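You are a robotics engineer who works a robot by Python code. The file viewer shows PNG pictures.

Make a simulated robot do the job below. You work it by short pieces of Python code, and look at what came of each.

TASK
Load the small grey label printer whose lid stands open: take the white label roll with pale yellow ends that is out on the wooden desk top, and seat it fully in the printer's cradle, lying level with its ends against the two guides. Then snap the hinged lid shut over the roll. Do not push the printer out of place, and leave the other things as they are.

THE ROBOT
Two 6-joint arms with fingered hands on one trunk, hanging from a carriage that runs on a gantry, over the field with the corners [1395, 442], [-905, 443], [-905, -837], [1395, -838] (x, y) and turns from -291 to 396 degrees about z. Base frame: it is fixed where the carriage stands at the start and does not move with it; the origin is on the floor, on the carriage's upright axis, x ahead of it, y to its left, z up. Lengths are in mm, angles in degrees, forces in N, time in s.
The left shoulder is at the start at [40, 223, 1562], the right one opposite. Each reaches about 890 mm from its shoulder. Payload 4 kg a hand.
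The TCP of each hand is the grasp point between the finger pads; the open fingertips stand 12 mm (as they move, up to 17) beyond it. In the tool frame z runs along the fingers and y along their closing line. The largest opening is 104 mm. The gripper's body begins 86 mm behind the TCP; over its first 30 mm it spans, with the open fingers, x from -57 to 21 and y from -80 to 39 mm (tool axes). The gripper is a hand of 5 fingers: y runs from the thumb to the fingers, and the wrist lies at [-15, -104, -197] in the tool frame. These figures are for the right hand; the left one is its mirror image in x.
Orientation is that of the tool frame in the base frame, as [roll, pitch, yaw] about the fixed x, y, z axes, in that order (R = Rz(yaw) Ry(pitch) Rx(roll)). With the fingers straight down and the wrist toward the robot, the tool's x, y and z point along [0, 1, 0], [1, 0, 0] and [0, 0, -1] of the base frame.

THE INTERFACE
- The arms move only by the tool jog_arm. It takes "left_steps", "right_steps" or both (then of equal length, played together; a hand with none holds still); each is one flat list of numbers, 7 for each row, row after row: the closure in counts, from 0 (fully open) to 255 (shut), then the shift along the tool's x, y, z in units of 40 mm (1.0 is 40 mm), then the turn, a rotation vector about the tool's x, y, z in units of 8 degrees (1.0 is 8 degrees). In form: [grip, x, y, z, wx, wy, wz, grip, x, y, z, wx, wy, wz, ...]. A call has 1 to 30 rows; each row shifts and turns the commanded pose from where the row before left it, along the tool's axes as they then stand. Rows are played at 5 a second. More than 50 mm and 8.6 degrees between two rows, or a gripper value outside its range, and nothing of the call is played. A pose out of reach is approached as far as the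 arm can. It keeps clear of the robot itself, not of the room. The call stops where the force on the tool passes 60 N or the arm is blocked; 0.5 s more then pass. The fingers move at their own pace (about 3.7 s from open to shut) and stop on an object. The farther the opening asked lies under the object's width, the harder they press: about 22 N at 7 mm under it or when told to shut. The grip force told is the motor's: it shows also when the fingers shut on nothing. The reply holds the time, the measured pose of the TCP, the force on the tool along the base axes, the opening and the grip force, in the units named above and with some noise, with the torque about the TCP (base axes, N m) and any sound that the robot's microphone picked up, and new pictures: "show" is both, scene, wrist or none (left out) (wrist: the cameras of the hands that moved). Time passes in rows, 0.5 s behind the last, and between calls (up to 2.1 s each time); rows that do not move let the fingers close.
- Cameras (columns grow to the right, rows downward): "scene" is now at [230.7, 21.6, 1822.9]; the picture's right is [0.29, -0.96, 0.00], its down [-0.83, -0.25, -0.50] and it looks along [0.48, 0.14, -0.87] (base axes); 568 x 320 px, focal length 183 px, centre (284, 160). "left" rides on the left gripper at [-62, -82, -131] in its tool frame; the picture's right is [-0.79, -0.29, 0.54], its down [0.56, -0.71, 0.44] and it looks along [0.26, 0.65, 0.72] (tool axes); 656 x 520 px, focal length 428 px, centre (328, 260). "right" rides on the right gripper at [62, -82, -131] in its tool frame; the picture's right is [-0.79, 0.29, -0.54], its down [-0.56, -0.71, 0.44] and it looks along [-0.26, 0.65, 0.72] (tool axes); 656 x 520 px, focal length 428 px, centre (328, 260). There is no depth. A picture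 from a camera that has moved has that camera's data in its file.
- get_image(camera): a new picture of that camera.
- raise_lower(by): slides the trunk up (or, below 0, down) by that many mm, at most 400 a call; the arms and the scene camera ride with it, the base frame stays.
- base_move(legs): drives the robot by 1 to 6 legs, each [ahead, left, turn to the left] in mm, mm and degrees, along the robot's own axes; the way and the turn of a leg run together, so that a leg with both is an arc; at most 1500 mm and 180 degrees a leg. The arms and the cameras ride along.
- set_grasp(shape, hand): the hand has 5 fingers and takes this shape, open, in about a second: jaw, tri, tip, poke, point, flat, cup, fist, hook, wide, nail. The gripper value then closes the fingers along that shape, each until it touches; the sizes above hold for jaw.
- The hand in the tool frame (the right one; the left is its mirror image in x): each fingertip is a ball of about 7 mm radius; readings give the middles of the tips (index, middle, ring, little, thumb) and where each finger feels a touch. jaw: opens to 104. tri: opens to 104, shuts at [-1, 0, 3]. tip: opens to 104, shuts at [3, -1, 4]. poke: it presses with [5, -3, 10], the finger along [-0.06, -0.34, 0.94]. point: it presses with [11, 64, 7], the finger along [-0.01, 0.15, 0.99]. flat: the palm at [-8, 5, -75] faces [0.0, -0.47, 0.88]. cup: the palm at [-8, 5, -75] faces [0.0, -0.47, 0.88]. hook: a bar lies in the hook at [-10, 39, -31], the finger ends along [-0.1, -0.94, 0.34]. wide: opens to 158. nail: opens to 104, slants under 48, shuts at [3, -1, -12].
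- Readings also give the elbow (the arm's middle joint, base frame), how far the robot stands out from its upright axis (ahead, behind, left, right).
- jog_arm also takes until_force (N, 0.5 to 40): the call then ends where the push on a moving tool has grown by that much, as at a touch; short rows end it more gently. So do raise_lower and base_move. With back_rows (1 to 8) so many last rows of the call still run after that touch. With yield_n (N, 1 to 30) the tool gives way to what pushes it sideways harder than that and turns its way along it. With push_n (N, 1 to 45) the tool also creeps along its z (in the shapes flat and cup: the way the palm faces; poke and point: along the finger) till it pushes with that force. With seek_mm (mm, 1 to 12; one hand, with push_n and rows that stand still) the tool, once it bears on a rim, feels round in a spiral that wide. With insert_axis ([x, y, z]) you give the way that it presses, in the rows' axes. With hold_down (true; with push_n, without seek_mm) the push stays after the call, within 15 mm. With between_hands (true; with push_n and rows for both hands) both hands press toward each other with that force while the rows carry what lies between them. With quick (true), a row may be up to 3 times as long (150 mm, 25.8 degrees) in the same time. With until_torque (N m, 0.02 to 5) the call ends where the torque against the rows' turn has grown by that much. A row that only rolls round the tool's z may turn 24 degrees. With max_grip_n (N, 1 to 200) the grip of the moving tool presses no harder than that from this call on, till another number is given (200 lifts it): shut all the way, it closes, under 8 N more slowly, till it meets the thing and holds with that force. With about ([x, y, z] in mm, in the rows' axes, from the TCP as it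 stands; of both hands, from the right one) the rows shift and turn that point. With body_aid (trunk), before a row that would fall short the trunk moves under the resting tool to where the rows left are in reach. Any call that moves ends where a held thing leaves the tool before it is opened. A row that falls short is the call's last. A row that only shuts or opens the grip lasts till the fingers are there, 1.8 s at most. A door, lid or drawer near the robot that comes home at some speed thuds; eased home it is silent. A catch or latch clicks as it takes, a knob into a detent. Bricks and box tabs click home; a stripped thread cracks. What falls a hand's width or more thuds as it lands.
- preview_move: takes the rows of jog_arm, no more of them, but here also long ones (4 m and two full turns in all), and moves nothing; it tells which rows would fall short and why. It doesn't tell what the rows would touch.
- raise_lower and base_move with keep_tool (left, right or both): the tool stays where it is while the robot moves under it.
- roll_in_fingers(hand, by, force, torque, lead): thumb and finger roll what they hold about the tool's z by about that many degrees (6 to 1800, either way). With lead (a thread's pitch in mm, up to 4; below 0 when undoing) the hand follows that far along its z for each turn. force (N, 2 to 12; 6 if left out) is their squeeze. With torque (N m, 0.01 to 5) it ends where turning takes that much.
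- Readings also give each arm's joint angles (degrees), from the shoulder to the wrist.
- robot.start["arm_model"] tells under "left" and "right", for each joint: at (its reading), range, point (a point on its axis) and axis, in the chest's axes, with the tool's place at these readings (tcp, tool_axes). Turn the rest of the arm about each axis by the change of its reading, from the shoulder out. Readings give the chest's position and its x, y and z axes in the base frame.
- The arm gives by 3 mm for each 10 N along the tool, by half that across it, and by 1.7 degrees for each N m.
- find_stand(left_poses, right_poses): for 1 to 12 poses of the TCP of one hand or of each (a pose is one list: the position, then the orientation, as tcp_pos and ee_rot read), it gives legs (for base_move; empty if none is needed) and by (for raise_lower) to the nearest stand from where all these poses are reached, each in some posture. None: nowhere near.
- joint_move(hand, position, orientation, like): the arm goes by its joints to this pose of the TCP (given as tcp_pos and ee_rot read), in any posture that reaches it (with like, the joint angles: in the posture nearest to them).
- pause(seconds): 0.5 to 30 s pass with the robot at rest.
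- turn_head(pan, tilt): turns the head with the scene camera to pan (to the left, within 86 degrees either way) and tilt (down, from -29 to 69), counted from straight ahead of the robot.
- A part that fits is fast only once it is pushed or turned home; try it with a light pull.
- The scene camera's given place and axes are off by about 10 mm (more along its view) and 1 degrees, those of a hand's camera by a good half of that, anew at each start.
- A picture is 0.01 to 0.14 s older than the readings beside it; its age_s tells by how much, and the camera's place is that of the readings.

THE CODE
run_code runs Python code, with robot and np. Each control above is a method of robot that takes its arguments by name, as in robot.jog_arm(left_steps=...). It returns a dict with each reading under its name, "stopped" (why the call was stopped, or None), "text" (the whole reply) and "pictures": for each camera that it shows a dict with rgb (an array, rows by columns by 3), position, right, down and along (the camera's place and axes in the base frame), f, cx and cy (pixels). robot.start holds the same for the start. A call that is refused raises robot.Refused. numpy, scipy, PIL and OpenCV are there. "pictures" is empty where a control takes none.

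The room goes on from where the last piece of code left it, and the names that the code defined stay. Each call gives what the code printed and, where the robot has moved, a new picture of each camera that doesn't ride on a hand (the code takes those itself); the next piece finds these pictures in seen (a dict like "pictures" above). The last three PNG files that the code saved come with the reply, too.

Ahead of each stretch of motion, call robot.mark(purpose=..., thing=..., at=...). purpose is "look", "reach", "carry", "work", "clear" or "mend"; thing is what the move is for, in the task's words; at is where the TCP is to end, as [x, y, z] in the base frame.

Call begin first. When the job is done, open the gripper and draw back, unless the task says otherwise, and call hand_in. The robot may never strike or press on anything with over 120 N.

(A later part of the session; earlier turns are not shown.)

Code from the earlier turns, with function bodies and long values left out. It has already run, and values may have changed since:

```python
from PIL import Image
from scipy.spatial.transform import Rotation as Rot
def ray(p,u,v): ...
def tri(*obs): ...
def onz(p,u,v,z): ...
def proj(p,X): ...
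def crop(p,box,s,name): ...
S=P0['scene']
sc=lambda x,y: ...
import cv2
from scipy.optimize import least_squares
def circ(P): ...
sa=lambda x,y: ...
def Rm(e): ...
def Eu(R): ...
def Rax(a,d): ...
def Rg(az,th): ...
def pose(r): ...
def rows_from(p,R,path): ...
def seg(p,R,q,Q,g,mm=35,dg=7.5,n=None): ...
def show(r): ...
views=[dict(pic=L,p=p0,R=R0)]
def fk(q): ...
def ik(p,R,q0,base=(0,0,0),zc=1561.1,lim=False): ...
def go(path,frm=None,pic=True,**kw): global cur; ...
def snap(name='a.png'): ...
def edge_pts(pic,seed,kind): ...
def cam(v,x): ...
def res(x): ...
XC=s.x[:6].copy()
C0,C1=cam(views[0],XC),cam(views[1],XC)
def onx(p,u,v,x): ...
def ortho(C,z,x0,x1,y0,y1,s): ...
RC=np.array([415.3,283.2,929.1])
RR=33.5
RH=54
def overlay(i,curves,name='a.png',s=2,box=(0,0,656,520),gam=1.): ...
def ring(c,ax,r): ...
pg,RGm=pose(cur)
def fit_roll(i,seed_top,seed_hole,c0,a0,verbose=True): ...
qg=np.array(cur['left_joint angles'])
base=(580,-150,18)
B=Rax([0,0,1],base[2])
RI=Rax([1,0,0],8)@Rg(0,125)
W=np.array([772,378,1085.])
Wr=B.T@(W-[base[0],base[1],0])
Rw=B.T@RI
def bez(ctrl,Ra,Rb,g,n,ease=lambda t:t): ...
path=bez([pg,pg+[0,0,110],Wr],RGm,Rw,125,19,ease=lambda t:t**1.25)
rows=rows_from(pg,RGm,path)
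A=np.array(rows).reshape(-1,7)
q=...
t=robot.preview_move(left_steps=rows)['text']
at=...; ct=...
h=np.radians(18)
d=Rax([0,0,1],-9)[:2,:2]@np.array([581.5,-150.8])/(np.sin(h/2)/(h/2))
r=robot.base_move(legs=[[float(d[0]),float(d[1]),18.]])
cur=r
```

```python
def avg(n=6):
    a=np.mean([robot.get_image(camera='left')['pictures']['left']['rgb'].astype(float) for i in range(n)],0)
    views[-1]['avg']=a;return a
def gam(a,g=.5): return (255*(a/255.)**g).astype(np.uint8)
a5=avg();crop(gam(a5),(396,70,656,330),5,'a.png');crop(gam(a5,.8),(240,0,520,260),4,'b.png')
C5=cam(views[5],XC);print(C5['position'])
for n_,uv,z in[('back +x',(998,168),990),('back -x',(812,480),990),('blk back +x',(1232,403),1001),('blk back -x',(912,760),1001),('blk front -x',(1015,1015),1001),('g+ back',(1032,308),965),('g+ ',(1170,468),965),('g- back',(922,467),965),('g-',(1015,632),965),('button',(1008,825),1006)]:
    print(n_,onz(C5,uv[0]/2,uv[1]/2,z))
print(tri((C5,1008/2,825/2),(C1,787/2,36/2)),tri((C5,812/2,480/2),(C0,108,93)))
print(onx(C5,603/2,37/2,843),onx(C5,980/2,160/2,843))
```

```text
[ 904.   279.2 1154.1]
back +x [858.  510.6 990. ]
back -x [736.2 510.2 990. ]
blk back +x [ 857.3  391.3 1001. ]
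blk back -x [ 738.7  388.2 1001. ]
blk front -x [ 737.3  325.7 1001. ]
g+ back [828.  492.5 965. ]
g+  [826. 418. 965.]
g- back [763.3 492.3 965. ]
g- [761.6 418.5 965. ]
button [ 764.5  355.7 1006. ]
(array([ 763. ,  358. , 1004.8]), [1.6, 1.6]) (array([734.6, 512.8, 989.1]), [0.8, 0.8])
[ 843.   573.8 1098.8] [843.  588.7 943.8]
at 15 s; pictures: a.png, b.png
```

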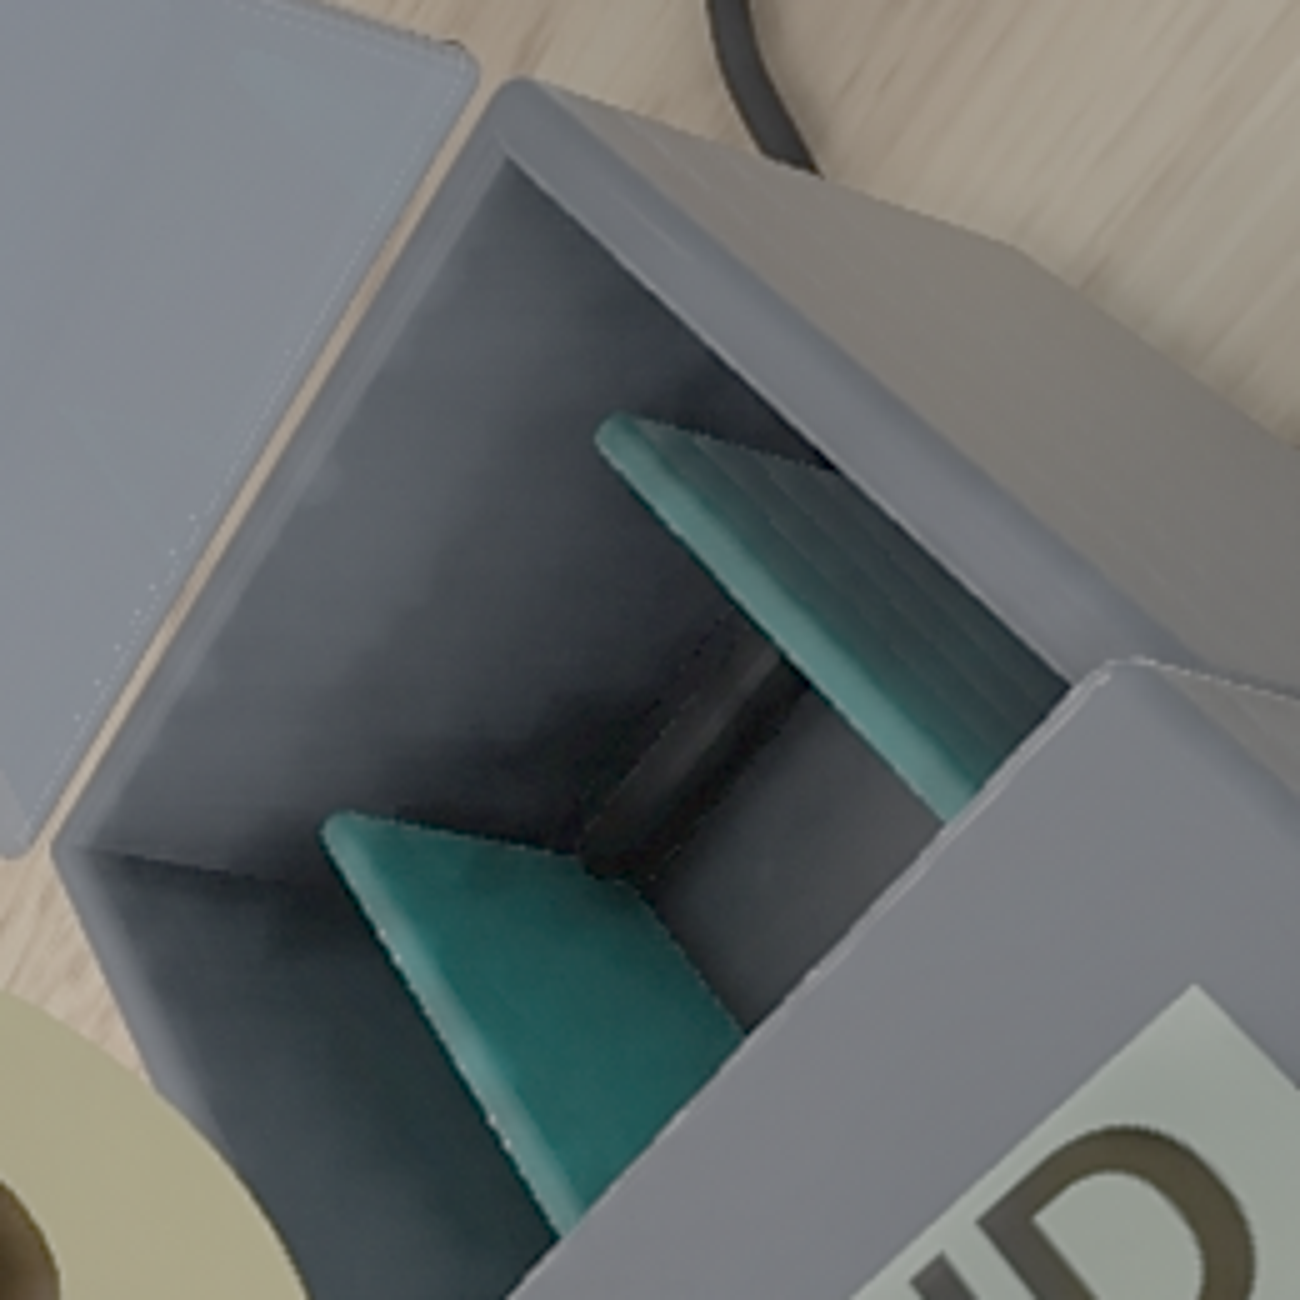

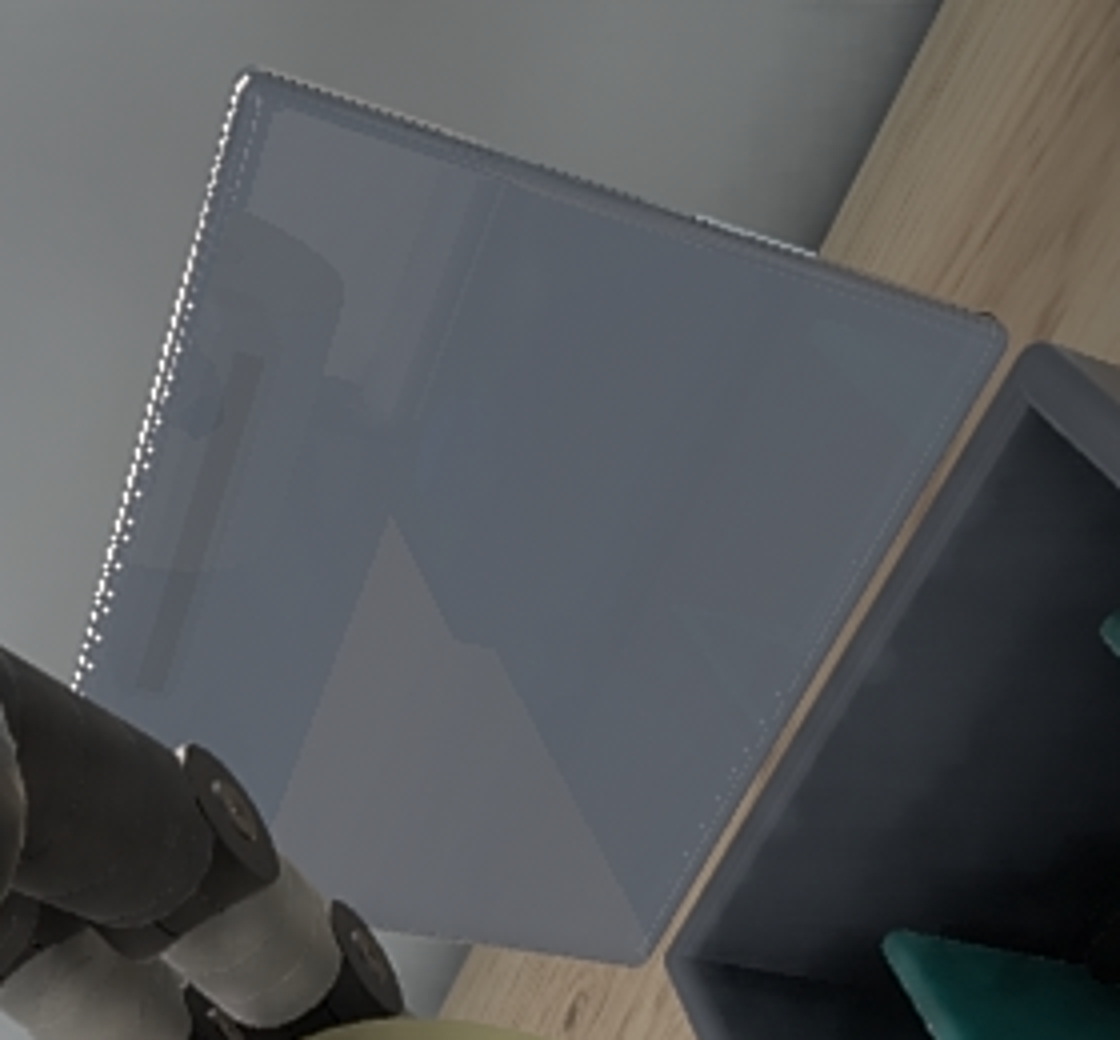

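```python
def roll_pose(c,yaw,phi,pitch=0):
    # tool pose which puts the roll centre at c with its axis level along yaw
    a=at/np.linalg.norm(at);y=np.array([0,1.,0]);y=y-a*(a@y);y/=np.linalg.norm(y)
    F=np.c_[a,y,np.cross(a,y)]
    R=Rax([0,0,1],yaw)@Rax([0,1,0],pitch)@Rax([1,0,0],phi)@F.T
    return np.array(c,float)-R@(ct-a*RH/2),R
ct,at=fit_roll(-1,0,0,ct,at)
P,Q=roll_pose([796,448,1038],-1,8);print(P,Eu(Q))
path=seg(*pose(cur),P,Q,125,n=6)
robot.mark(purpose='carry',thing='white label roll',at=[float(x) for x in P])
r=go(path)
ct,at=fit_roll(-1,0,0,ct,at)
a6=avg();crop(gam(a6,.7),(0,0,656,520),2,'a.png');crop(gam(a6),(380,130,640,430),4,'b.png')
```

```text
top centre [-20.2  -2.3 -10.1] axis [-0.8, -0.0, -0.6] centre [ 1.4 -2.3  6.1] res 0.07851376028249124
[ 800.8  449.6 1042.3] [ 170.   -36.5 -175. ]
clock: 17.0
left_tcp_pos: [799.5, 449.9, 1042.0]
left_ee_rot: [170.0, -36.2, -175.1]
left_contact_force: [-0.2, 0.1, -1.3]
left_moment: [0.01, -0.01, 0.01]
left_finger_gap: 59.2
left_finger_force: 17.5
left_shape: tri
left_fingertips: [[-8.9, 38.1, 4.1], [10.5, 37.2, 4.2], [27.2, -4.6, -66.0], [42.7, -7.2, -70.6], [0.6, -38.8, 2.8]]
left_touch: [[-7.9, 33.3, 1.9], [10.3, 31.7, 4.4], -, -, [-1.0, -34.4, 3.8]]
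left_joint angles: [13.2, 10.7, 0.0, 63.8, -44.4, -92.4, 61.6]
left_elbow: [639.4, 164.8, 1239.4]
left joints allow a turn about the tool's z of: [150.0, -50.0]
trunk travel left (down, up): [-735.0, 65.0]
robot x, y, heading: [581.3, -149.6, 17.7]
stands out: [697.0, 94.0, 566.0, 293.0]
chest position: [583.6, -151.0, 1561.3]
chest axes: [[0.9529, 0.3034, -0.0001], [-0.3034, 0.9529, -0.0002], [0.0001, 0.0002, 1.0]]
head pan, tilt: [16.9, 60.2]
view 6
top centre [-19.6  -2.5 -10.3] axis [-0.804, 0.007, -0.595] centre [ 2.1 -2.7  5.7] res 0.07495626642974162
at 17 s; pictures: scene, a.png, b.png
```

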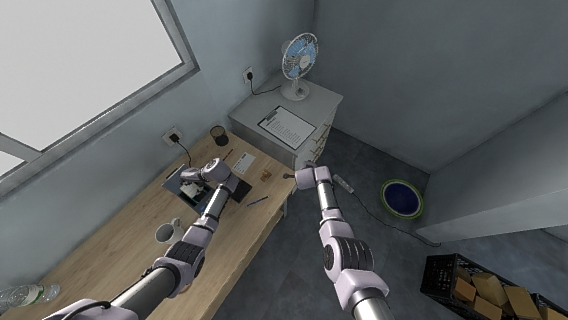

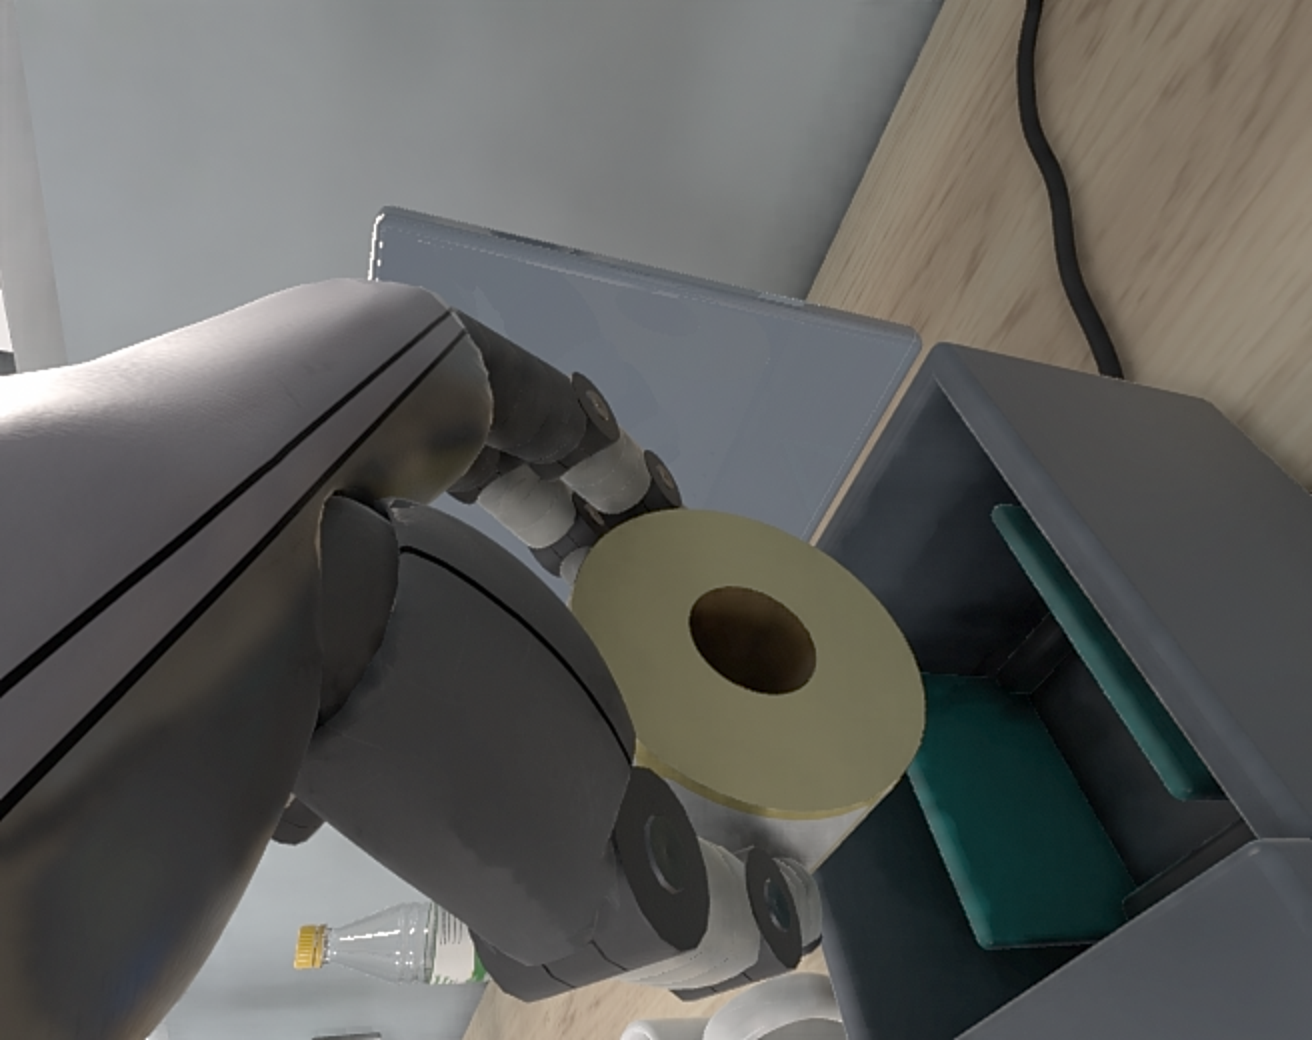

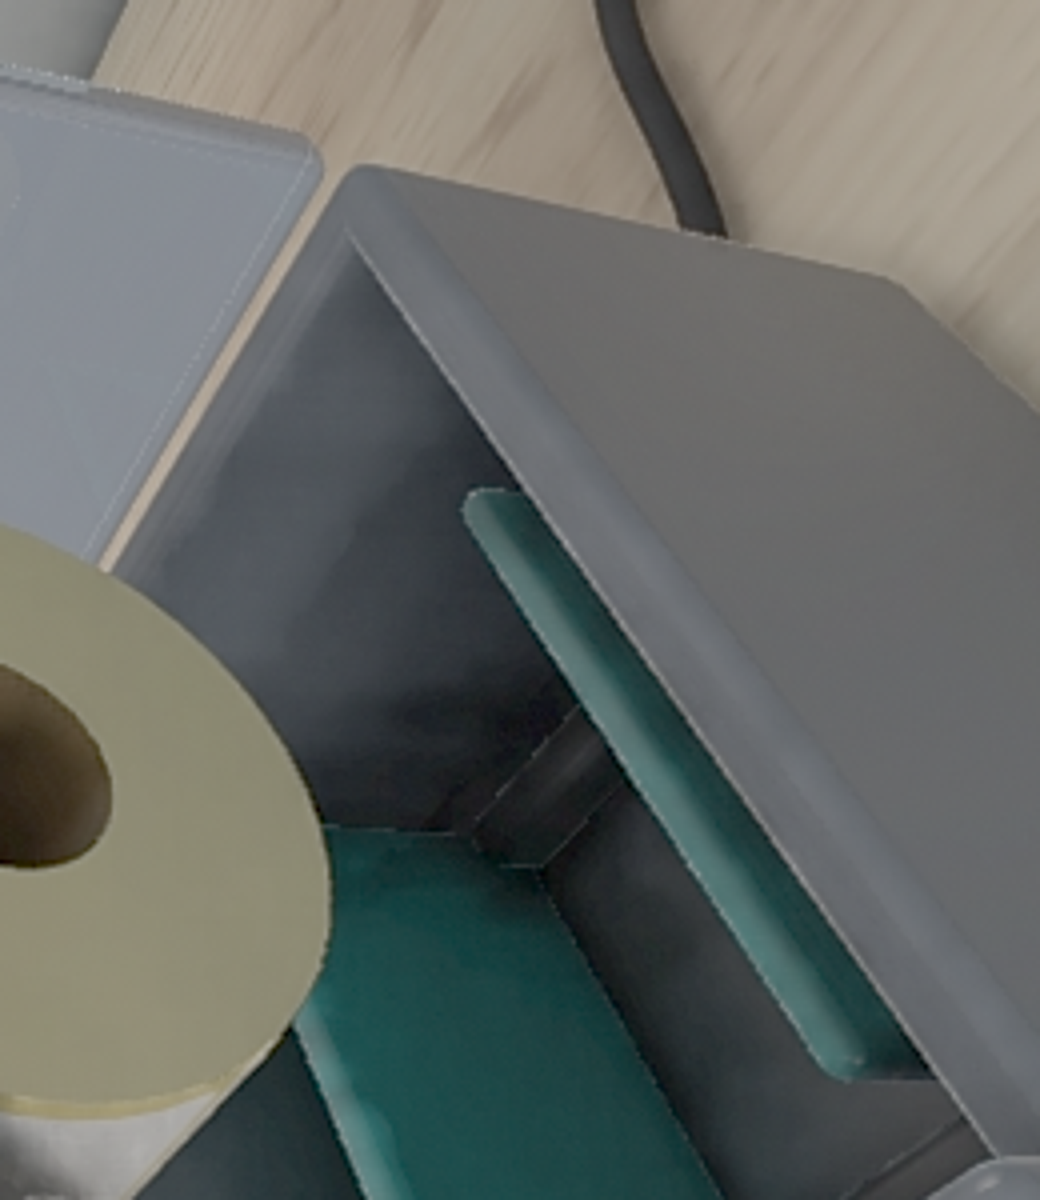

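```python
C6=cam(views[6],XC);print(C6['position'])
f5=lambda x,y:(396+x/5,70+y/5);f6=lambda x,y:(380+x/4,130+y/4);h2=lambda x,y:(x/2,y/2)
prs={'inner corner':(f5(508,158),f6(348,233)),'guide+ back':(f5(605,425),f6(470,499)),'floor rib':(f5(632,885),f6(538,868)),'blk/wall':(f5(1069,683),f6(997,1160)),'bottom back':(f5(1020,249),f6(890,279)),'lid top':(h2(603,38),h2(384,209)),'lid low':(f5(478,70),f6(323,165))}
for k,(a,b) in prs.items(): print(k,tri((C5,*a),(C6,*b)))
# line model: (view, pixel, direction axis, fixed coords) in printer frame; rounded edges as tangent cylinders
names='cx cy yaw zr wi yb yf zg gi gl zf zb wo dx dy dz'.split()
x0=np.array([796,450,-1,990,55,57,-58,965,30,38,915,1001,61,0,0,0.])
def res2(x):
    d=dict(zip(names,x));Z=Rax([0,0,1],d['yaw']);o=np.array([d['cx'],d['cy'],0]);out=list(x[-3:]/.7)
    Ca=dict(C5,position=C5['position']+x[-3:]);rg=2.
    def ln(C,uv,P,ax,r=0):
        oo,dd=ray(C,*uv);n=np.cross(dd,Z[:,ax]);n/=np.linalg.norm(n);e=(o+Z@np.array(P)-oo)@n
        out.append((abs(e)-r if r else e)/.3)
    wi,zr,gi,zg,gl=d['wi'],d['zr'],d['gi'],d['zg'],d['gl']
    for C,uv in[(Ca,f5(508,158)),(Ca,f5(1069,683)),(C6,f6(348,233)),(C6,f6(997,1160))]: ln(C,uv,[wi+rg,0,zr-rg],1,rg)
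    for C,uv in[(Ca,f5(55,865)),(Ca,f5(155,1085)),(C6,h2(822,925)),(C6,h2(843,1025))]: ln(C,uv,[-d['wo']+rg,0,zr-rg],1,rg)
    for C,uv in[(Ca,f5(598,447)),(Ca,f5(945,824)),(C6,f6(464,520)),(C6,f6(820,1065))]: ln(C,uv,[gi+rg,0,zg-rg],1,rg)
    for C,uv in[(Ca,f5(324,843)),(Ca,f5(558,1238)),(C6,f6(293,1028)),(C6,h2(975,938))]: ln(C,uv,[-gi-rg,0,zg-rg],1,rg)
    for C,uv in[(Ca,f5(640,414)),(Ca,f5(833,469)),(C6,f6(490,489)),(C6,f6(522,492))]: ln(C,uv,[gi+rg,gl-rg,0],2,rg)
    for C,uv in[(Ca,f5(360,813)),(Ca,f5(570,855)),(C6,f6(328,827)),(C6,f6(460,834))]: ln(C,uv,[-gi-rg,gl-rg,0],2,rg)
    for C,uv in[(C6,f6(860,1080)),(C6,f6(930,1080))]: ln(C,uv,[gi+rg,-gl+rg,0],2,rg)
    for C,uv in[(C6,h2(995,949)),(C6,h2(1085,945))]: ln(C,uv,[-gi-rg,-gl+rg,0],2,rg)
    for C,uv in[(Ca,f5(632,885)),(Ca,f5(745,1033)),(C6,f6(538,868)),(C6,f6(722,1198))]: ln(C,uv,[-gi,0,d['zf']],1)
    for C,uv in[(Ca,f5(497,92)),(Ca,f5(57,830)),(C6,f6(340,180)),(C6,f6(108,570))]: ln(C,uv,[0,d['yb']+4,zr-rg],0,rg)
    for C,uv in[(Ca,f5(560,86)),(Ca,f5(1000,241)),(C6,f6(390,167)),(C6,f6(880,275))]: ln(C,uv,[d['wo']-rg,d['yb']+4,0],2,rg)
    for C,uv in[(Ca,f5(1069,683)),(Ca,f5(505,1298)),(C6,h2(1245,844)),(C6,h2(957,1038))]: ln(C,uv,[0,d['yf']-3,d['zb']-3],0,3)
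    return out
best=None;rng=np.random.default_rng(0)
for k in range(40):
    s=least_squares(res2,x0+rng.normal(size=16)*np.r_[2,2,.5,np.full(10,3),0,0,0])
    if best is None or s.cost<best.cost-.01: best=s;print(round(s.cost,1),dict(zip(names,np.round(s.x,1).tolist())))
print(best.fun)
p,R=pose(cur);print('roll end',p+R@ct,'centre',p+R@(ct-at*27),(R@at).tolist())
```

```text
[ 928.9  355.2 1107.9]
inner corner (array([848.8, 510.3, 985.4]), [0.7, 0.7])
guide+ back (array([828.6, 489.7, 966.4]), [0.0, 0.0])
floor rib (array([767.8, 483.6, 916.8]), [0.6, 0.6])
blk/wall (array([854.3, 393.6, 996.8]), [1.4, 1.4])
bottom back (array([857.9, 510.3, 907.8]), [0.4, 0.4])
lid top (array([ 855.1,  518.2, 1110. ]), [1.1, 1.1])
lid low (array([856.9, 509.3, 995.2]), [0.2, 0.2])
110.6 {'cx': 797.3, 'cy': 452.0, 'yaw': -0.3, 'zr': 990.9, 'wi': 53.5, 'yb': 53.7, 'yf': -53.8, 'zg': 968.8, 'gi': 30.0, 'gl': 38.1, 'zf': 916.0, 'zb': 993.6, 'wo': 60.8, 'dx': 0.2, 'dy': 0.1, 'dz': -0.4}
104.3 {'cx': 800.8, 'cy': 446.9, 'yaw': -0.9, 'zr': 997.9, 'wi': 51.8, 'yb': 56.6, 'yf': -55.1, 'zg': 972.6, 'gi': 29.4, 'gl': 38.9, 'zf': 921.2, 'zb': 1003.5, 'wo': 58.3, 'dx': 1.7, 'dy': 0.1, 'dz': 0.5}
56.6 {'cx': 801.1, 'cy': 452.2, 'yaw': 0.1, 'zr': 992.1, 'wi': 50.7, 'yb': 51.3, 'yf': -59.8, 'zg': 973.2, 'gi': 29.5, 'gl': 40.2, 'zf': 921.4, 'zb': 1000.7, 'wo': 62.4, 'dx': 0.8, 'dy': -0.1, 'dz': -0.8}
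30.0 {'cx': 799.7, 'cy': 450.2, 'yaw': 0.1, 'zr': 994.2, 'wi': 53.1, 'yb': 51.2, 'yf': -58.4, 'zg': 971.6, 'gi': 29.5, 'gl': 37.5, 'zf': 919.6, 'zb': 1002.7, 'wo': 60.4, 'dx': 1.2, 'dy': -0.1, 'dz': 0.3}
19.7 {'cx': 797.6, 'cy': 451.9, 'yaw': 0.1, 'zr': 991.0, 'wi': 53.3, 'yb': 53.5, 'yf': -59.8, 'zg': 969.2, 'gi': 29.9, 'gl': 38.2, 'zf': 916.5, 'zb': 1001.7, 'wo': 60.9, 'dx': 0.2, 'dy': 0.1, 'dz': -0.4}
[ 0.2  0.1 -0.6  0.4 -0.1 -0.7  0.3  0.8  0.3 -3.6  2.6  1.   1.1 -0.1 -0.2  0.2  0.2 -0.5 -0.6  1.   1.5 -0.6  0.2  0.3  0.1 -1.   0.1  0.2 -0.1 -0.4  0.3
  0.6 -0.8 -1.   1.1 -1.1 -0.8  0.8  1.4  0.   0.5 -0.5 -0.2  0.8 -0.8  0.  -0. ]
roll end [ 821.4  447.5 1038.3] centre [ 794.4  447.8 1038.3] [0.9999345717906919, -0.011392192650826355, -0.0010344488252368906]
at 17 s; pictures: none, as the robot has not moved
```

```python
v=views[6];T=dict(C6,position=np.array([-62,-81.2,-130.4])+XC[:3],**{k:v['R'].T@C6[k] for k in('right','down','along')})
J={}
for n_,uv,xs,hw,ends in[('PIP',(597,402),-19.5,9.5,((577,372),(614,437))),('DIP',(667,478),-18,8.5,((650,450),(680,505))),('tMCP',(665,852),-13,12,((640,768),(688,950))),('tIP',(779,908),-10,9.5,((757,846),(794,968))),('PIPo',(594,398),-19.5,9.5,None),('DIPo',(655,452),-18,8.5,None),('tMCPo',(669,835),-13,12,None),('tIPo',(797,952),-10,9.5,None)]:
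    X=onx(T,*h2(*uv),xs);J[n_]=X+[hw,0,0]
    print(n_,J[n_],None if ends is None else np.linalg.norm(onx(T,*h2(*ends[0]),xs)-onx(T,*h2(*ends[1]),xs))/2)
cx,cy=797.4,452
boxes={'wall+x':([cx+53.3,cy-60,907],[cx+61,cy+58,991]),'wall-x':([cx-61,cy-60,907],[cx-53.3,cy+58,991]),'back':([cx-61,cy+53,907],[cx+61,cy+58,991]),'lid':([cx-61,cy+57,993],[cx+61,cy+65,1112]),'block':([cx-61,cy-126,907],[cx+61,cy-59.8,1001.7]),'g+':([cx+30,cy-38,916],[cx+34,cy+38,969]),'g-':([cx-34,cy-38,916],[cx-30,cy+38,969])}
def caps(op):
    f=op/14
    PIP=J['PIP']+(J['PIPo']-J['PIP'])*f;DIP=J['DIP']+(J['DIPo']-J['DIP'])*f;M=J['tMCP']+(J['tMCPo']-J['tMCP'])*f;I=J['tIP']+(J['tIPo']-J['tIP'])*f
    ch={'idx':[([-9,38+op,4],7.5),(DIP,9.5),(PIP,11),([-11,30,-70],13)],'mid':[([10.5,37+op,4],7.5),(DIP+[20,2,0],9.5),(PIP+[20,5,0],11),([10,33,-70],13)],'th':[([0,-39-op,3],8.5),(I,11),(M,13.5),([-5,-40,-85],19)],'lit':[([47,15,-35],10),([45,-5,-42],9)]}
    out=[]
    for k,c in ch.items():
        for j,((a,ra),(b,rb)) in enumerate(zip(c[:-1],c[1:])):
            for t in np.linspace(0,1,8): out.append((k+str(j),np.array(a)*(1-t)+np.array(b)*t,ra*(1-t)+rb*t))
    return out
def clear(P,Q,op):
    o={}
    for n_,(a,b) in boxes.items():
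        o[n_]=min((round(float(np.linalg.norm((P+Q@c)-np.clip(P+Q@c,a,b))-rr),1),k) for k,c,rr in caps(op))
    return {k:v for k,v in o.items() if v[0]<8}
for phi in(0,4,8):
    for z in(990,980,970,960,951):
        P,Q=roll_pose([cx,cy-3,z],0,phi);print(phi,z,clear(P,Q,0),'|',clear(P,Q,5))
```

```text
PIP [-10.   40.7 -39.9] 7.882893981083628
DIP [ -9.5  38.8 -14.2] 7.3983427488379245
tMCP [ -1.  -47.  -54.3] 10.610338653417418
tIP [ -0.5 -48.1 -21.1] 8.772679999057628
PIPo [-10.   41.3 -40.6] None
DIPo [ -9.5  46.8 -14.6] None
tMCPo [ -1.  -44.6 -52.1] None
tIPo [ -0.5 -54.  -20.7] None
0 990 {'back': (6.4, 'idx0'), 'lid': (0.7, 'mid1'), 'block': (3.0, 'th0')} | {'back': (2.6, 'idx0'), 'lid': (0.5, 'mid1'), 'block': (0.9, 'th0')}
0 980 {'back': (4.7, 'idx1'), 'lid': (0.7, 'mid1'), 'block': (0.3, 'th0')} | {'back': (2.2, 'idx1'), 'lid': (0.5, 'mid1'), 'block': (-1.8, 'th0')}
0 970 {'wall+x': (6.7, 'idx2'), 'back': (2.5, 'mid1'), 'lid': (0.7, 'mid1'), 'block': (-0.4, 'th1'), 'g+': (3.8, 'idx0')} | {'wall+x': (6.7, 'idx2'), 'back': (0.1, 'mid1'), 'lid': (0.5, 'mid1'), 'block': (-1.8, 'th0'), 'g+': (4.2, 'idx0')}
0 960 {'wall+x': (0.0, 'idx2'), 'back': (-0.4, 'mid1'), 'lid': (0.7, 'mid1'), 'block': (-1.0, 'th1'), 'g+': (-2.7, 'idx1')} | {'wall+x': (0.0, 'idx2'), 'back': (-1.7, 'mid1'), 'lid': (0.5, 'mid1'), 'block': (-1.8, 'th0'), 'g+': (-2.1, 'idx1')}
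0 951 {'wall+x': (-5.9, 'idx2'), 'back': (-3.1, 'mid1'), 'lid': (0.8, 'mid1'), 'block': (-1.3, 'th1'), 'g+': (-8.0, 'idx1')} | {'wall+x': (-5.9, 'idx2'), 'back': (-3.3, 'mid1'), 'lid': (0.5, 'mid1'), 'block': (-1.8, 'th0'), 'g+': (-6.8, 'idx1')}
4 990 {'back': (7.1, 'idx0'), 'lid': (3.8, 'mid1'), 'block': (0.2, 'th0')} | {'back': (2.6, 'idx0'), 'lid': (3.5, 'mid1'), 'block': (-1.7, 'th0')}
4 980 {'back': (5.9, 'idx0'), 'lid': (3.8, 'mid1'), 'block': (-1.6, 'th1')} | {'back': (2.6, 'idx0'), 'lid': (3.5, 'mid1'), 'block': (-3.2, 'th1')}
4 970 {'back': (4.9, 'mid0'), 'lid': (3.8, 'mid1'), 'block': (-2.9, 'th1'), 'g+': (5.7, 'idx0')} | {'back': (2.2, 'mid0'), 'lid': (3.5, 'mid1'), 'block': (-3.3, 'th1'), 'g+': (6.2, 'idx0')}
4 960 {'wall+x': (1.9, 'idx2'), 'back': (2.7, 'mid1'), 'lid': (3.8, 'mid1'), 'block': (-4.3, 'th1'), 'g+': (-1.1, 'idx1')} | {'wall+x': (1.9, 'idx2'), 'back': (1.0, 'mid1'), 'lid': (3.5, 'mid1'), 'block': (-3.5, 'th1'), 'g+': (-0.7, 'idx1')}
4 951 {'wall+x': (-4.4, 'idx2'), 'back': (0.6, 'mid1'), 'lid': (3.8, 'mid1'), 'block': (-4.5, 'th2'), 'g+': (-6.8, 'idx1')} | {'wall+x': (-4.4, 'idx2'), 'back': (0.0, 'mid1'), 'lid': (3.5, 'mid1'), 'block': (-3.8, 'th2'), 'g+': (-6.4, 'idx1')}
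8 990 {'back': (7.5, 'idx0'), 'lid': (7.0, 'mid1'), 'block': (-1.9, 'th0')} | {'back': (2.6, 'idx0'), 'lid': (6.7, 'idx0'), 'block': (-4.0, 'th0')}
8 980 {'back': (7.0, 'idx0'), 'lid': (7.0, 'mid1'), 'block': (-3.7, 'th1')} | {'back': (2.6, 'idx0'), 'lid': (6.8, 'mid1'), 'block': (-4.8, 'th1')}
8 970 {'back': (6.7, 'idx1'), 'lid': (7.0, 'mid1'), 'block': (-5.8, 'th1'), 'g+': (7.7, 'idx0')} | {'back': (2.6, 'idx0'), 'lid': (6.8, 'mid1'), 'block': (-5.7, 'th1')}
8 960 {'wall+x': (2.9, 'th2'), 'back': (5.5, 'mid1'), 'lid': (7.0, 'mid1'), 'block': (-7.4, 'th2'), 'g+': (0.8, 'idx0')} | {'wall+x': (2.7, 'th2'), 'back': (2.6, 'idx0'), 'lid': (6.8, 'mid1'), 'block': (-6.7, 'th2'), 'g+': (1.2, 'idx0')}
8 951 {'wall+x': (-4.4, 'th2'), 'back': (4.1, 'mid1'), 'lid': (7.0, 'mid1'), 'block': (-8.1, 'th2'), 'g+': (-5.1, 'idx1')} | {'wall+x': (-4.5, 'th2'), 'back': (2.6, 'idx0'), 'lid': (6.8, 'mid1'), 'block': (-7.7, 'th2'), 'g+': (-4.9, 'idx1')}
at 17 s; pictures: none, as the robot has not moved
```

```python
ct=np.array([-19.9,-2.6,-10.3]);at=np.array([-0.804,0.005,-0.595]);at/=np.linalg.norm(at)
P1,Q=roll_pose([cx,cy-.5,1025],0,4);P2,_=roll_pose([cx,cy-.5,997],0,4);P3,_=roll_pose([cx,cy-.5,962],0,4)
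robot.mark(purpose='carry',thing='white label roll',at=[float(x) for x in P3])
path=seg(*pose(cur),P1,Q,125,n=3)+seg(P1,Q,P2,Q,125,n=6)
r=go(path,until_force=3)
p,R=pose(cur);print('centre',p+R@(ct-at*27),(R@at).tolist())
fit_roll(-1,0,0,ct,at)
def rect(x0,x1,y0,y1,z): return [[x0,y0,z],[x1,y0,z],[x1,y1,z],[x0,y1,z],[x0,y0,z]]
model=[rect(cx-61,cx+61,cy-60,cy+57.5,991),rect(cx+30,cx+34,cy-38,cy+38,969),rect(cx-34,cx-30,cy-38,cy+38,969)]
overlay(-1,model,gam=.7)
```

```text
clock: 19.3
left_tcp_pos: [804.1, 453.0, 1002.3]
left_ee_rot: [175.1, -36.3, -177.5]
left_contact_force: [0.2, -0.7, -0.9]
left_moment: [-0.01, -0.04, 0.0]
left_finger_gap: 59.2
left_finger_force: 17.7
left_shape: tri
left_fingertips: [[-8.9, 38.1, 4.1], [10.5, 37.2, 4.2], [27.2, -4.6, -66.0], [42.7, -7.2, -70.6], [0.6, -38.8, 2.8]]
left_touch: [[-8.4, 32.9, 3.0], [9.8, 32.3, 5.3], -, -, [-1.0, -34.0, 3.9]]
left_joint angles: [16.8, 10.8, 0.0, 53.1, -40.9, -87.1, 64.6]
left_elbow: [657.7, 174.2, 1247.2]
left joints allow a turn about the tool's z of: [130.0, -30.0]
trunk travel left (down, up): [-735.0, 65.0]
robot x, y, heading: [581.2, -149.6, 17.7]
stands out: [697.0, 94.0, 571.0, 293.0]
chest position: [583.6, -150.9, 1561.3]
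chest axes: [[0.9529, 0.3034, -0.0001], [-0.3034, 0.9529, -0.0001], [0.0001, 0.0001, 1.0]]
head pan, tilt: [16.9, 60.2]
view 7
centre [799.2 450.6 998.6] [0.9999952604025164, -0.0022135917062971896, 0.0021399028627168246]
top centre [-19.5  -2.5 -10.2] axis [-0.805, 0.002, -0.594] centre [ 2.2 -2.6  5.8] res 0.0710322995898327
at 19 s; pictures: scene, a.png
```

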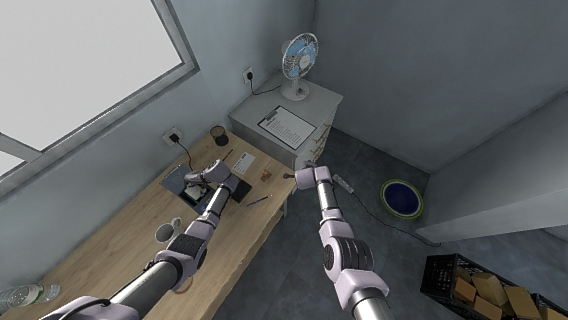

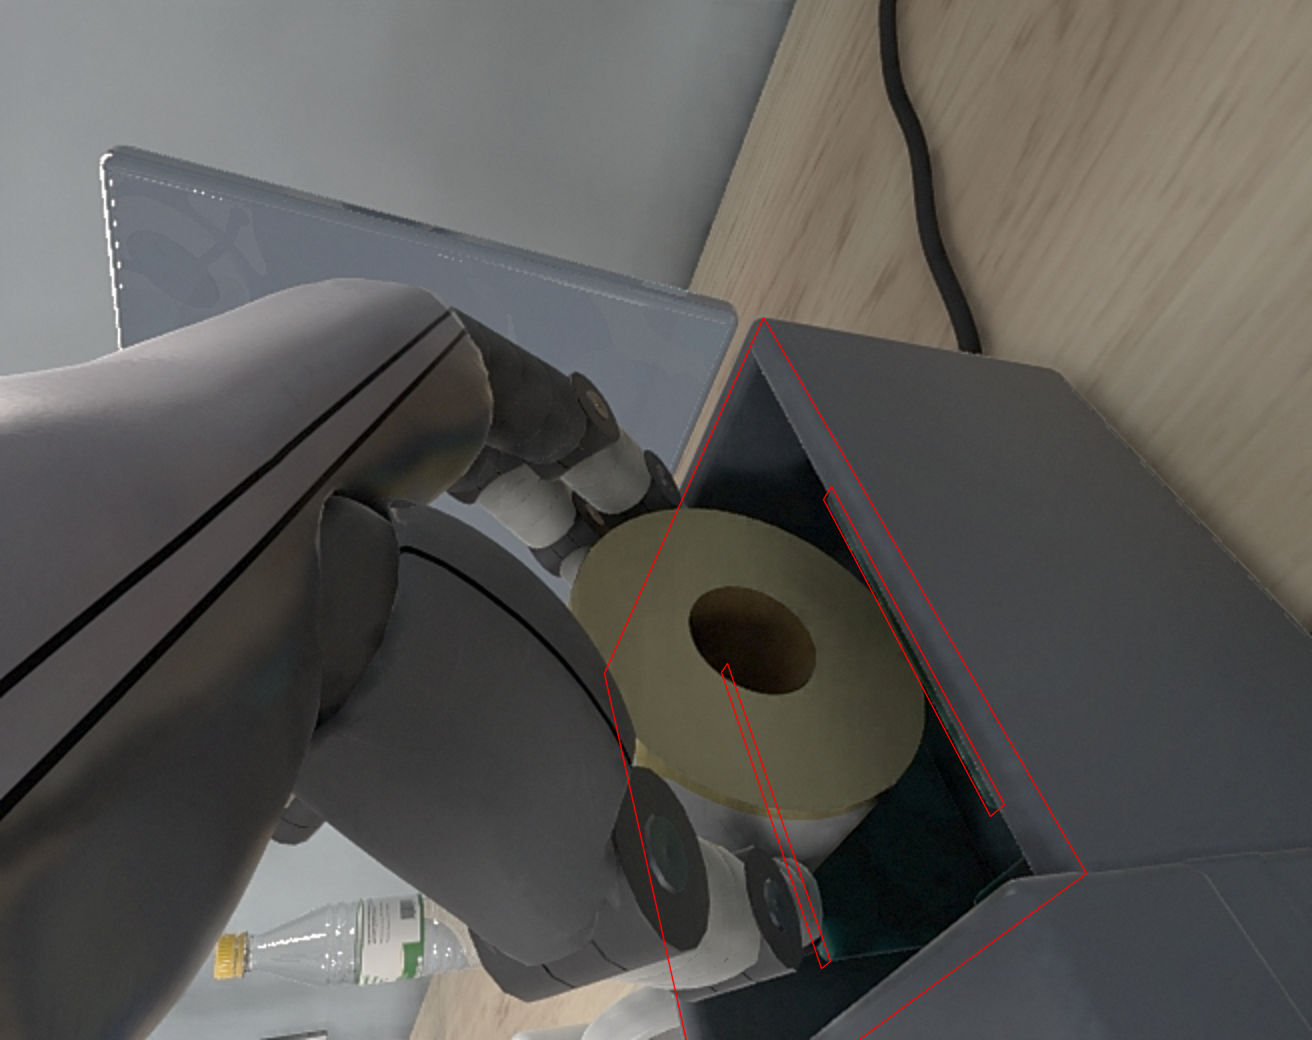

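```python
p,R=pose(cur)
P3=p+[-1.6,.7,-39]
robot.mark(purpose='carry',thing='white label roll',at=[float(x) for x in P3])
Pm=p+[-1.3,.7,-20]
r=go(seg(p,R,Pm,R,125,n=5)+seg(Pm,R,P3,R,125,n=8),until_force=2.5);print(r['stopped'])
p,R=pose(cur);print('centre',p+R@(ct-at*27),(R@at).tolist())
overlay(-1,model+[ring(p+R@ct,R@at,RR),ring(p+R@ct,R@at,12.3)],gam=.7)
```

```text
clock: 20.5
left_tcp_pos: [803.1, 453.1, 994.6]
left_ee_rot: [175.0, -36.2, -177.4]
left_contact_force: [0.0, 0.0, -1.5]
left_moment: [0.04, -0.02, 0.01]
left_finger_gap: 59.1
left_finger_force: 17.8
left_shape: tri
left_fingertips: [[-8.9, 38.1, 4.1], [10.5, 37.2, 4.2], [27.2, -4.6, -66.0], [42.7, -7.2, -70.6], [0.6, -38.8, 2.8]]
left_touch: [[-8.6, 32.6, 2.8], [10.6, 31.6, 3.1], -, -, [-1.2, -33.9, 3.7]]
left_joint angles: [17.1, 10.6, 0.0, 51.2, -41.1, -85.9, 65.7]
left_elbow: [656.4, 173.7, 1247.9]
left joints allow a turn about the tool's z of: [130.0, -30.0]
trunk travel left (down, up): [-735.0, 65.0]
robot x, y, heading: [581.3, -149.5, 17.7]
stands out: [697.0, 94.0, 571.0, 293.0]
chest position: [583.6, -150.9, 1561.2]
chest axes: [[0.9529, 0.3034, -0.0001], [-0.3034, 0.9529, -0.0001], [0.0, 0.0001, 1.0]]
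head pan, tilt: [16.9, 60.2]
stopped in row 3 (left hand): the force on the tool changed by as much as was asked; the commanded pose now lies on the row's line, as far along as the tool got
view 8
stopped in row 3 (left hand): the force on the tool changed by as much as was asked; the commanded pose now lies on the row's line, as far along as the tool got
centre [798.2 450.7 990.8] [0.9999915788845491, -0.0015047178704154954, 0.0038181126380443815]
at 20 s; pictures: scene, a.png
```

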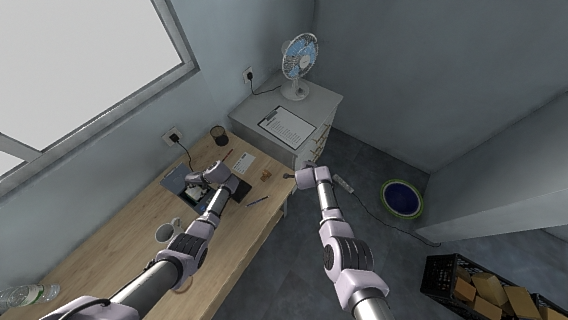

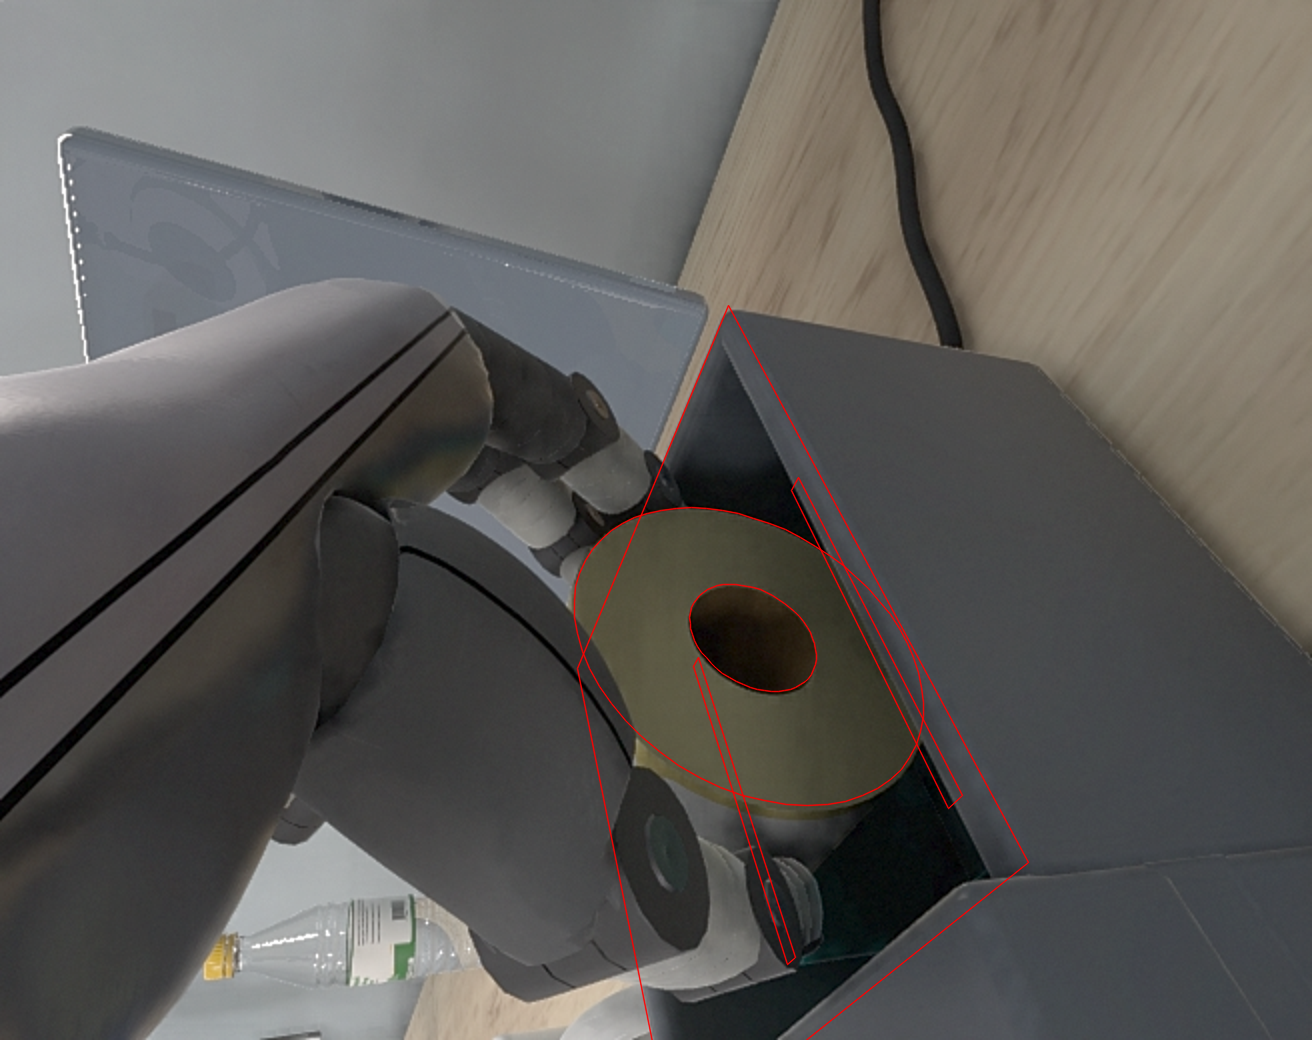

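```python
p,R=pose(cur)
Pm=np.r_[P3[:2],p[2]-9]
r=go(seg(p,R,Pm,R,125,n=4)+seg(Pm,R,P3,R,125,n=9),until_force=4);print(r['stopped'])
p,R=pose(cur);print('centre',p+R@(ct-at*27),(R@at).tolist())
overlay(-1,model+[ring(p+R@ct,R@at,RR),ring(p+R@ct,R@at,12.3)],gam=.7)
```

```text
clock: 21.4
left_tcp_pos: [803.5, 453.5, 994.4]
left_ee_rot: [174.8, -36.3, -177.3]
left_contact_force: [-0.2, -3.2, -0.5]
left_moment: [0.12, -0.05, -0.02]
left_finger_gap: 59.0
left_finger_force: 18.0
left_shape: tri
left_fingertips: [[-8.8, 37.1, 3.7], [9.5, 36.0, 3.7], [27.2, -4.6, -66.0], [42.7, -7.2, -70.6], [0.6, -38.8, 2.8]]
left_touch: [[-7.6, 33.1, 2.4], [10.9, 32.4, 5.3], -, -, [-1.4, -34.1, 3.9]]
left_joint angles: [17.2, 10.7, 0.0, 50.9, -41.3, -85.8, 65.9]
left_elbow: [657.9, 172.6, 1248.1]
left joints allow a turn about the tool's z of: [130.0, -30.0]
trunk travel left (down, up): [-735.0, 65.0]
robot x, y, heading: [581.3, -149.6, 17.7]
stands out: [697.0, 94.0, 571.0, 293.0]
chest position: [583.7, -151.2, 1561.3]
chest axes: [[0.9529, 0.3033, -0.0001], [-0.3033, 0.9529, -0.0004], [0.0, 0.0004, 1.0]]
head pan, tilt: [16.9, 60.2]
stopped in row 2 (left hand): the force on the tool changed by as much as was asked; the commanded pose now lies on the row's line, as far along as the tool got
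view 9
stopped in row 2 (left hand): the force on the tool changed by as much as was asked; the commanded pose now lies on the row's line, as far along as the tool got
centre [798.6 451.1 990.6] [0.9999964414308183, -0.0018313124742945865, 0.0019399536905629381]
at 21 s; pictures: scene, a.png
```

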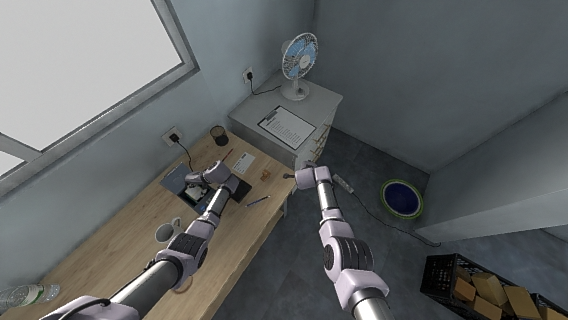

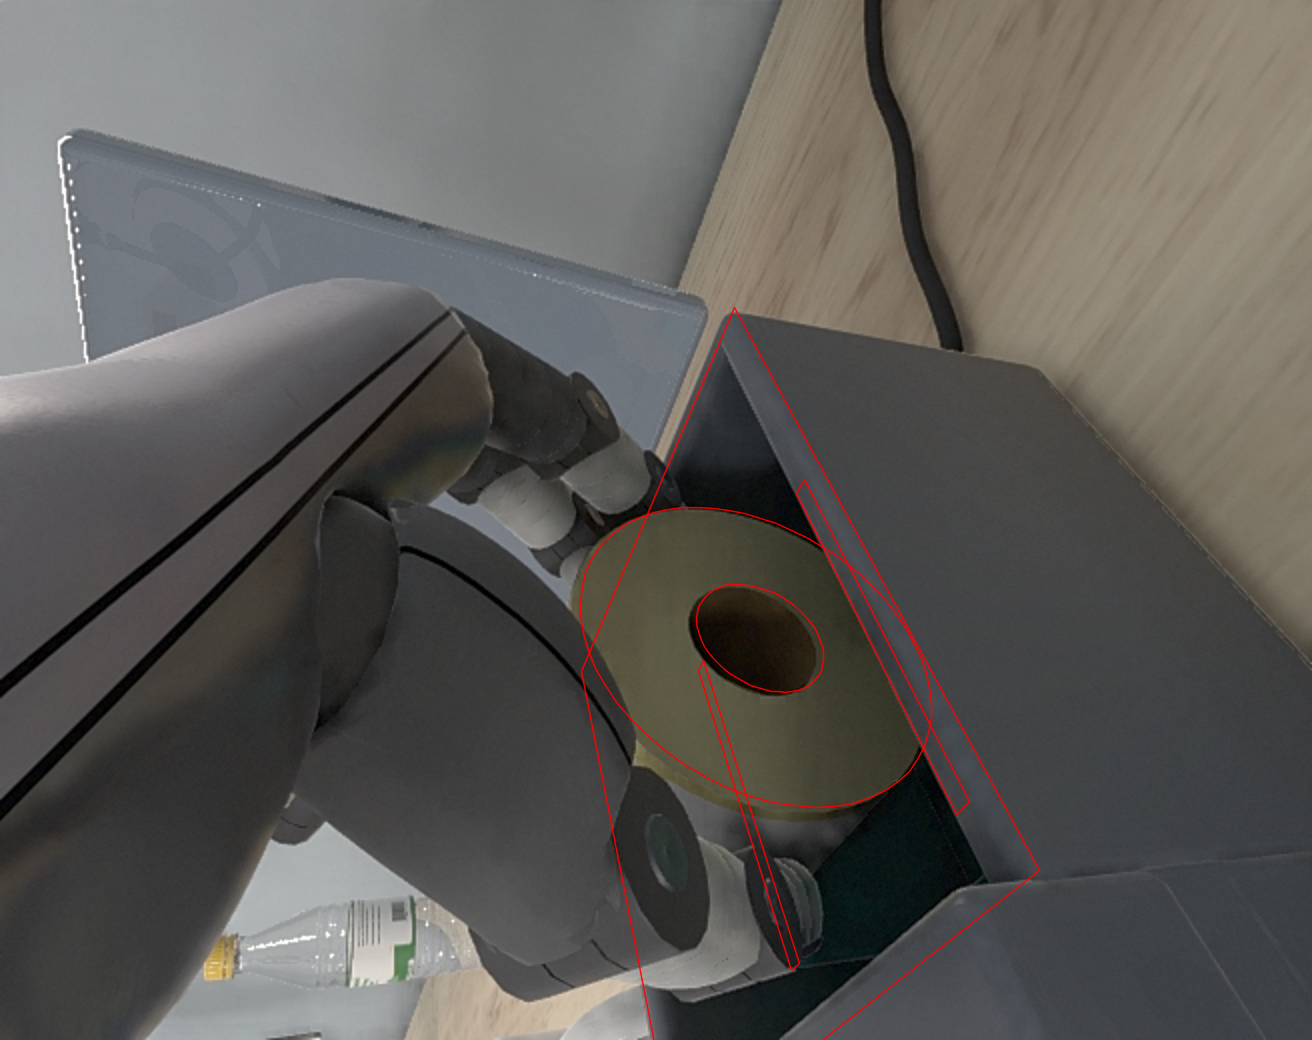

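```python
a9=avg()
im=np.array(crop(gam(a5,.6),(210,170,350,310),8,'a.png'))
print('mid DIP',onx(T,594/2,521/2,1.5))
for xs in(18,20): print('mid PIP far end',onx(T,463/2,475/2,xs),'mid DIP far end',onx(T,545/2,549/2,xs))
Image.fromarray(im).save('a.png')
C7=cam(views[7],XC);C8=cam(views[8],XC)
print('lid top',tri((C5,*h2(603,38)),(C6,*h2(384,209)),(C7,*h2(109,149)),(C8,*h2(67,131))))
print('lid low',tri((C5,*f5(478,70)),(C6,*f6(323,165)),(C7,*h2(738,318)),(C8,*h2(707,308))))
for nm,uv in[('lid inner top',(112,170)),('lid outer top',(122,146)),('lid inner low',(730,322)),('lid outer low',(725,300)),('blk root',(1075,873)),('wall back top',(763,318)),('wall back bot',(1058,370))]:
    print(nm,onx(C7,*h2(*uv),857.5))
crop(gam(a9,.5),(300,360,560,520),5,'b.png')
```

```text
mid DIP [  1.5  42.2 -13.2]
mid PIP far end [ 18.   56.8 -33.7] mid DIP far end [18.  49.2 -8.2]
mid PIP far end [ 20.   60.5 -30.9] mid DIP far end [20.  52.7 -4.8]
lid top (array([ 854.9,  528.3, 1109.6]), [3.4, 3.5, 2.9, 3.1])
lid low (array([857.2, 508.9, 995.8]), [0.2, 0.4, 0.8, 0.3])
lid inner top [ 857.5  521.4 1108.9]
lid outer top [ 857.5  531.2 1109.1]
lid inner low [857.5 506.5 999.3]
lid outer low [857.5 515.6 997.6]
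blk root [857.5 392.4 991.6]
wall back top [857.5 510.7 990.2]
wall back bot [857.5 511.2 907.7]
at 21 s; pictures: a.png, b.png
```

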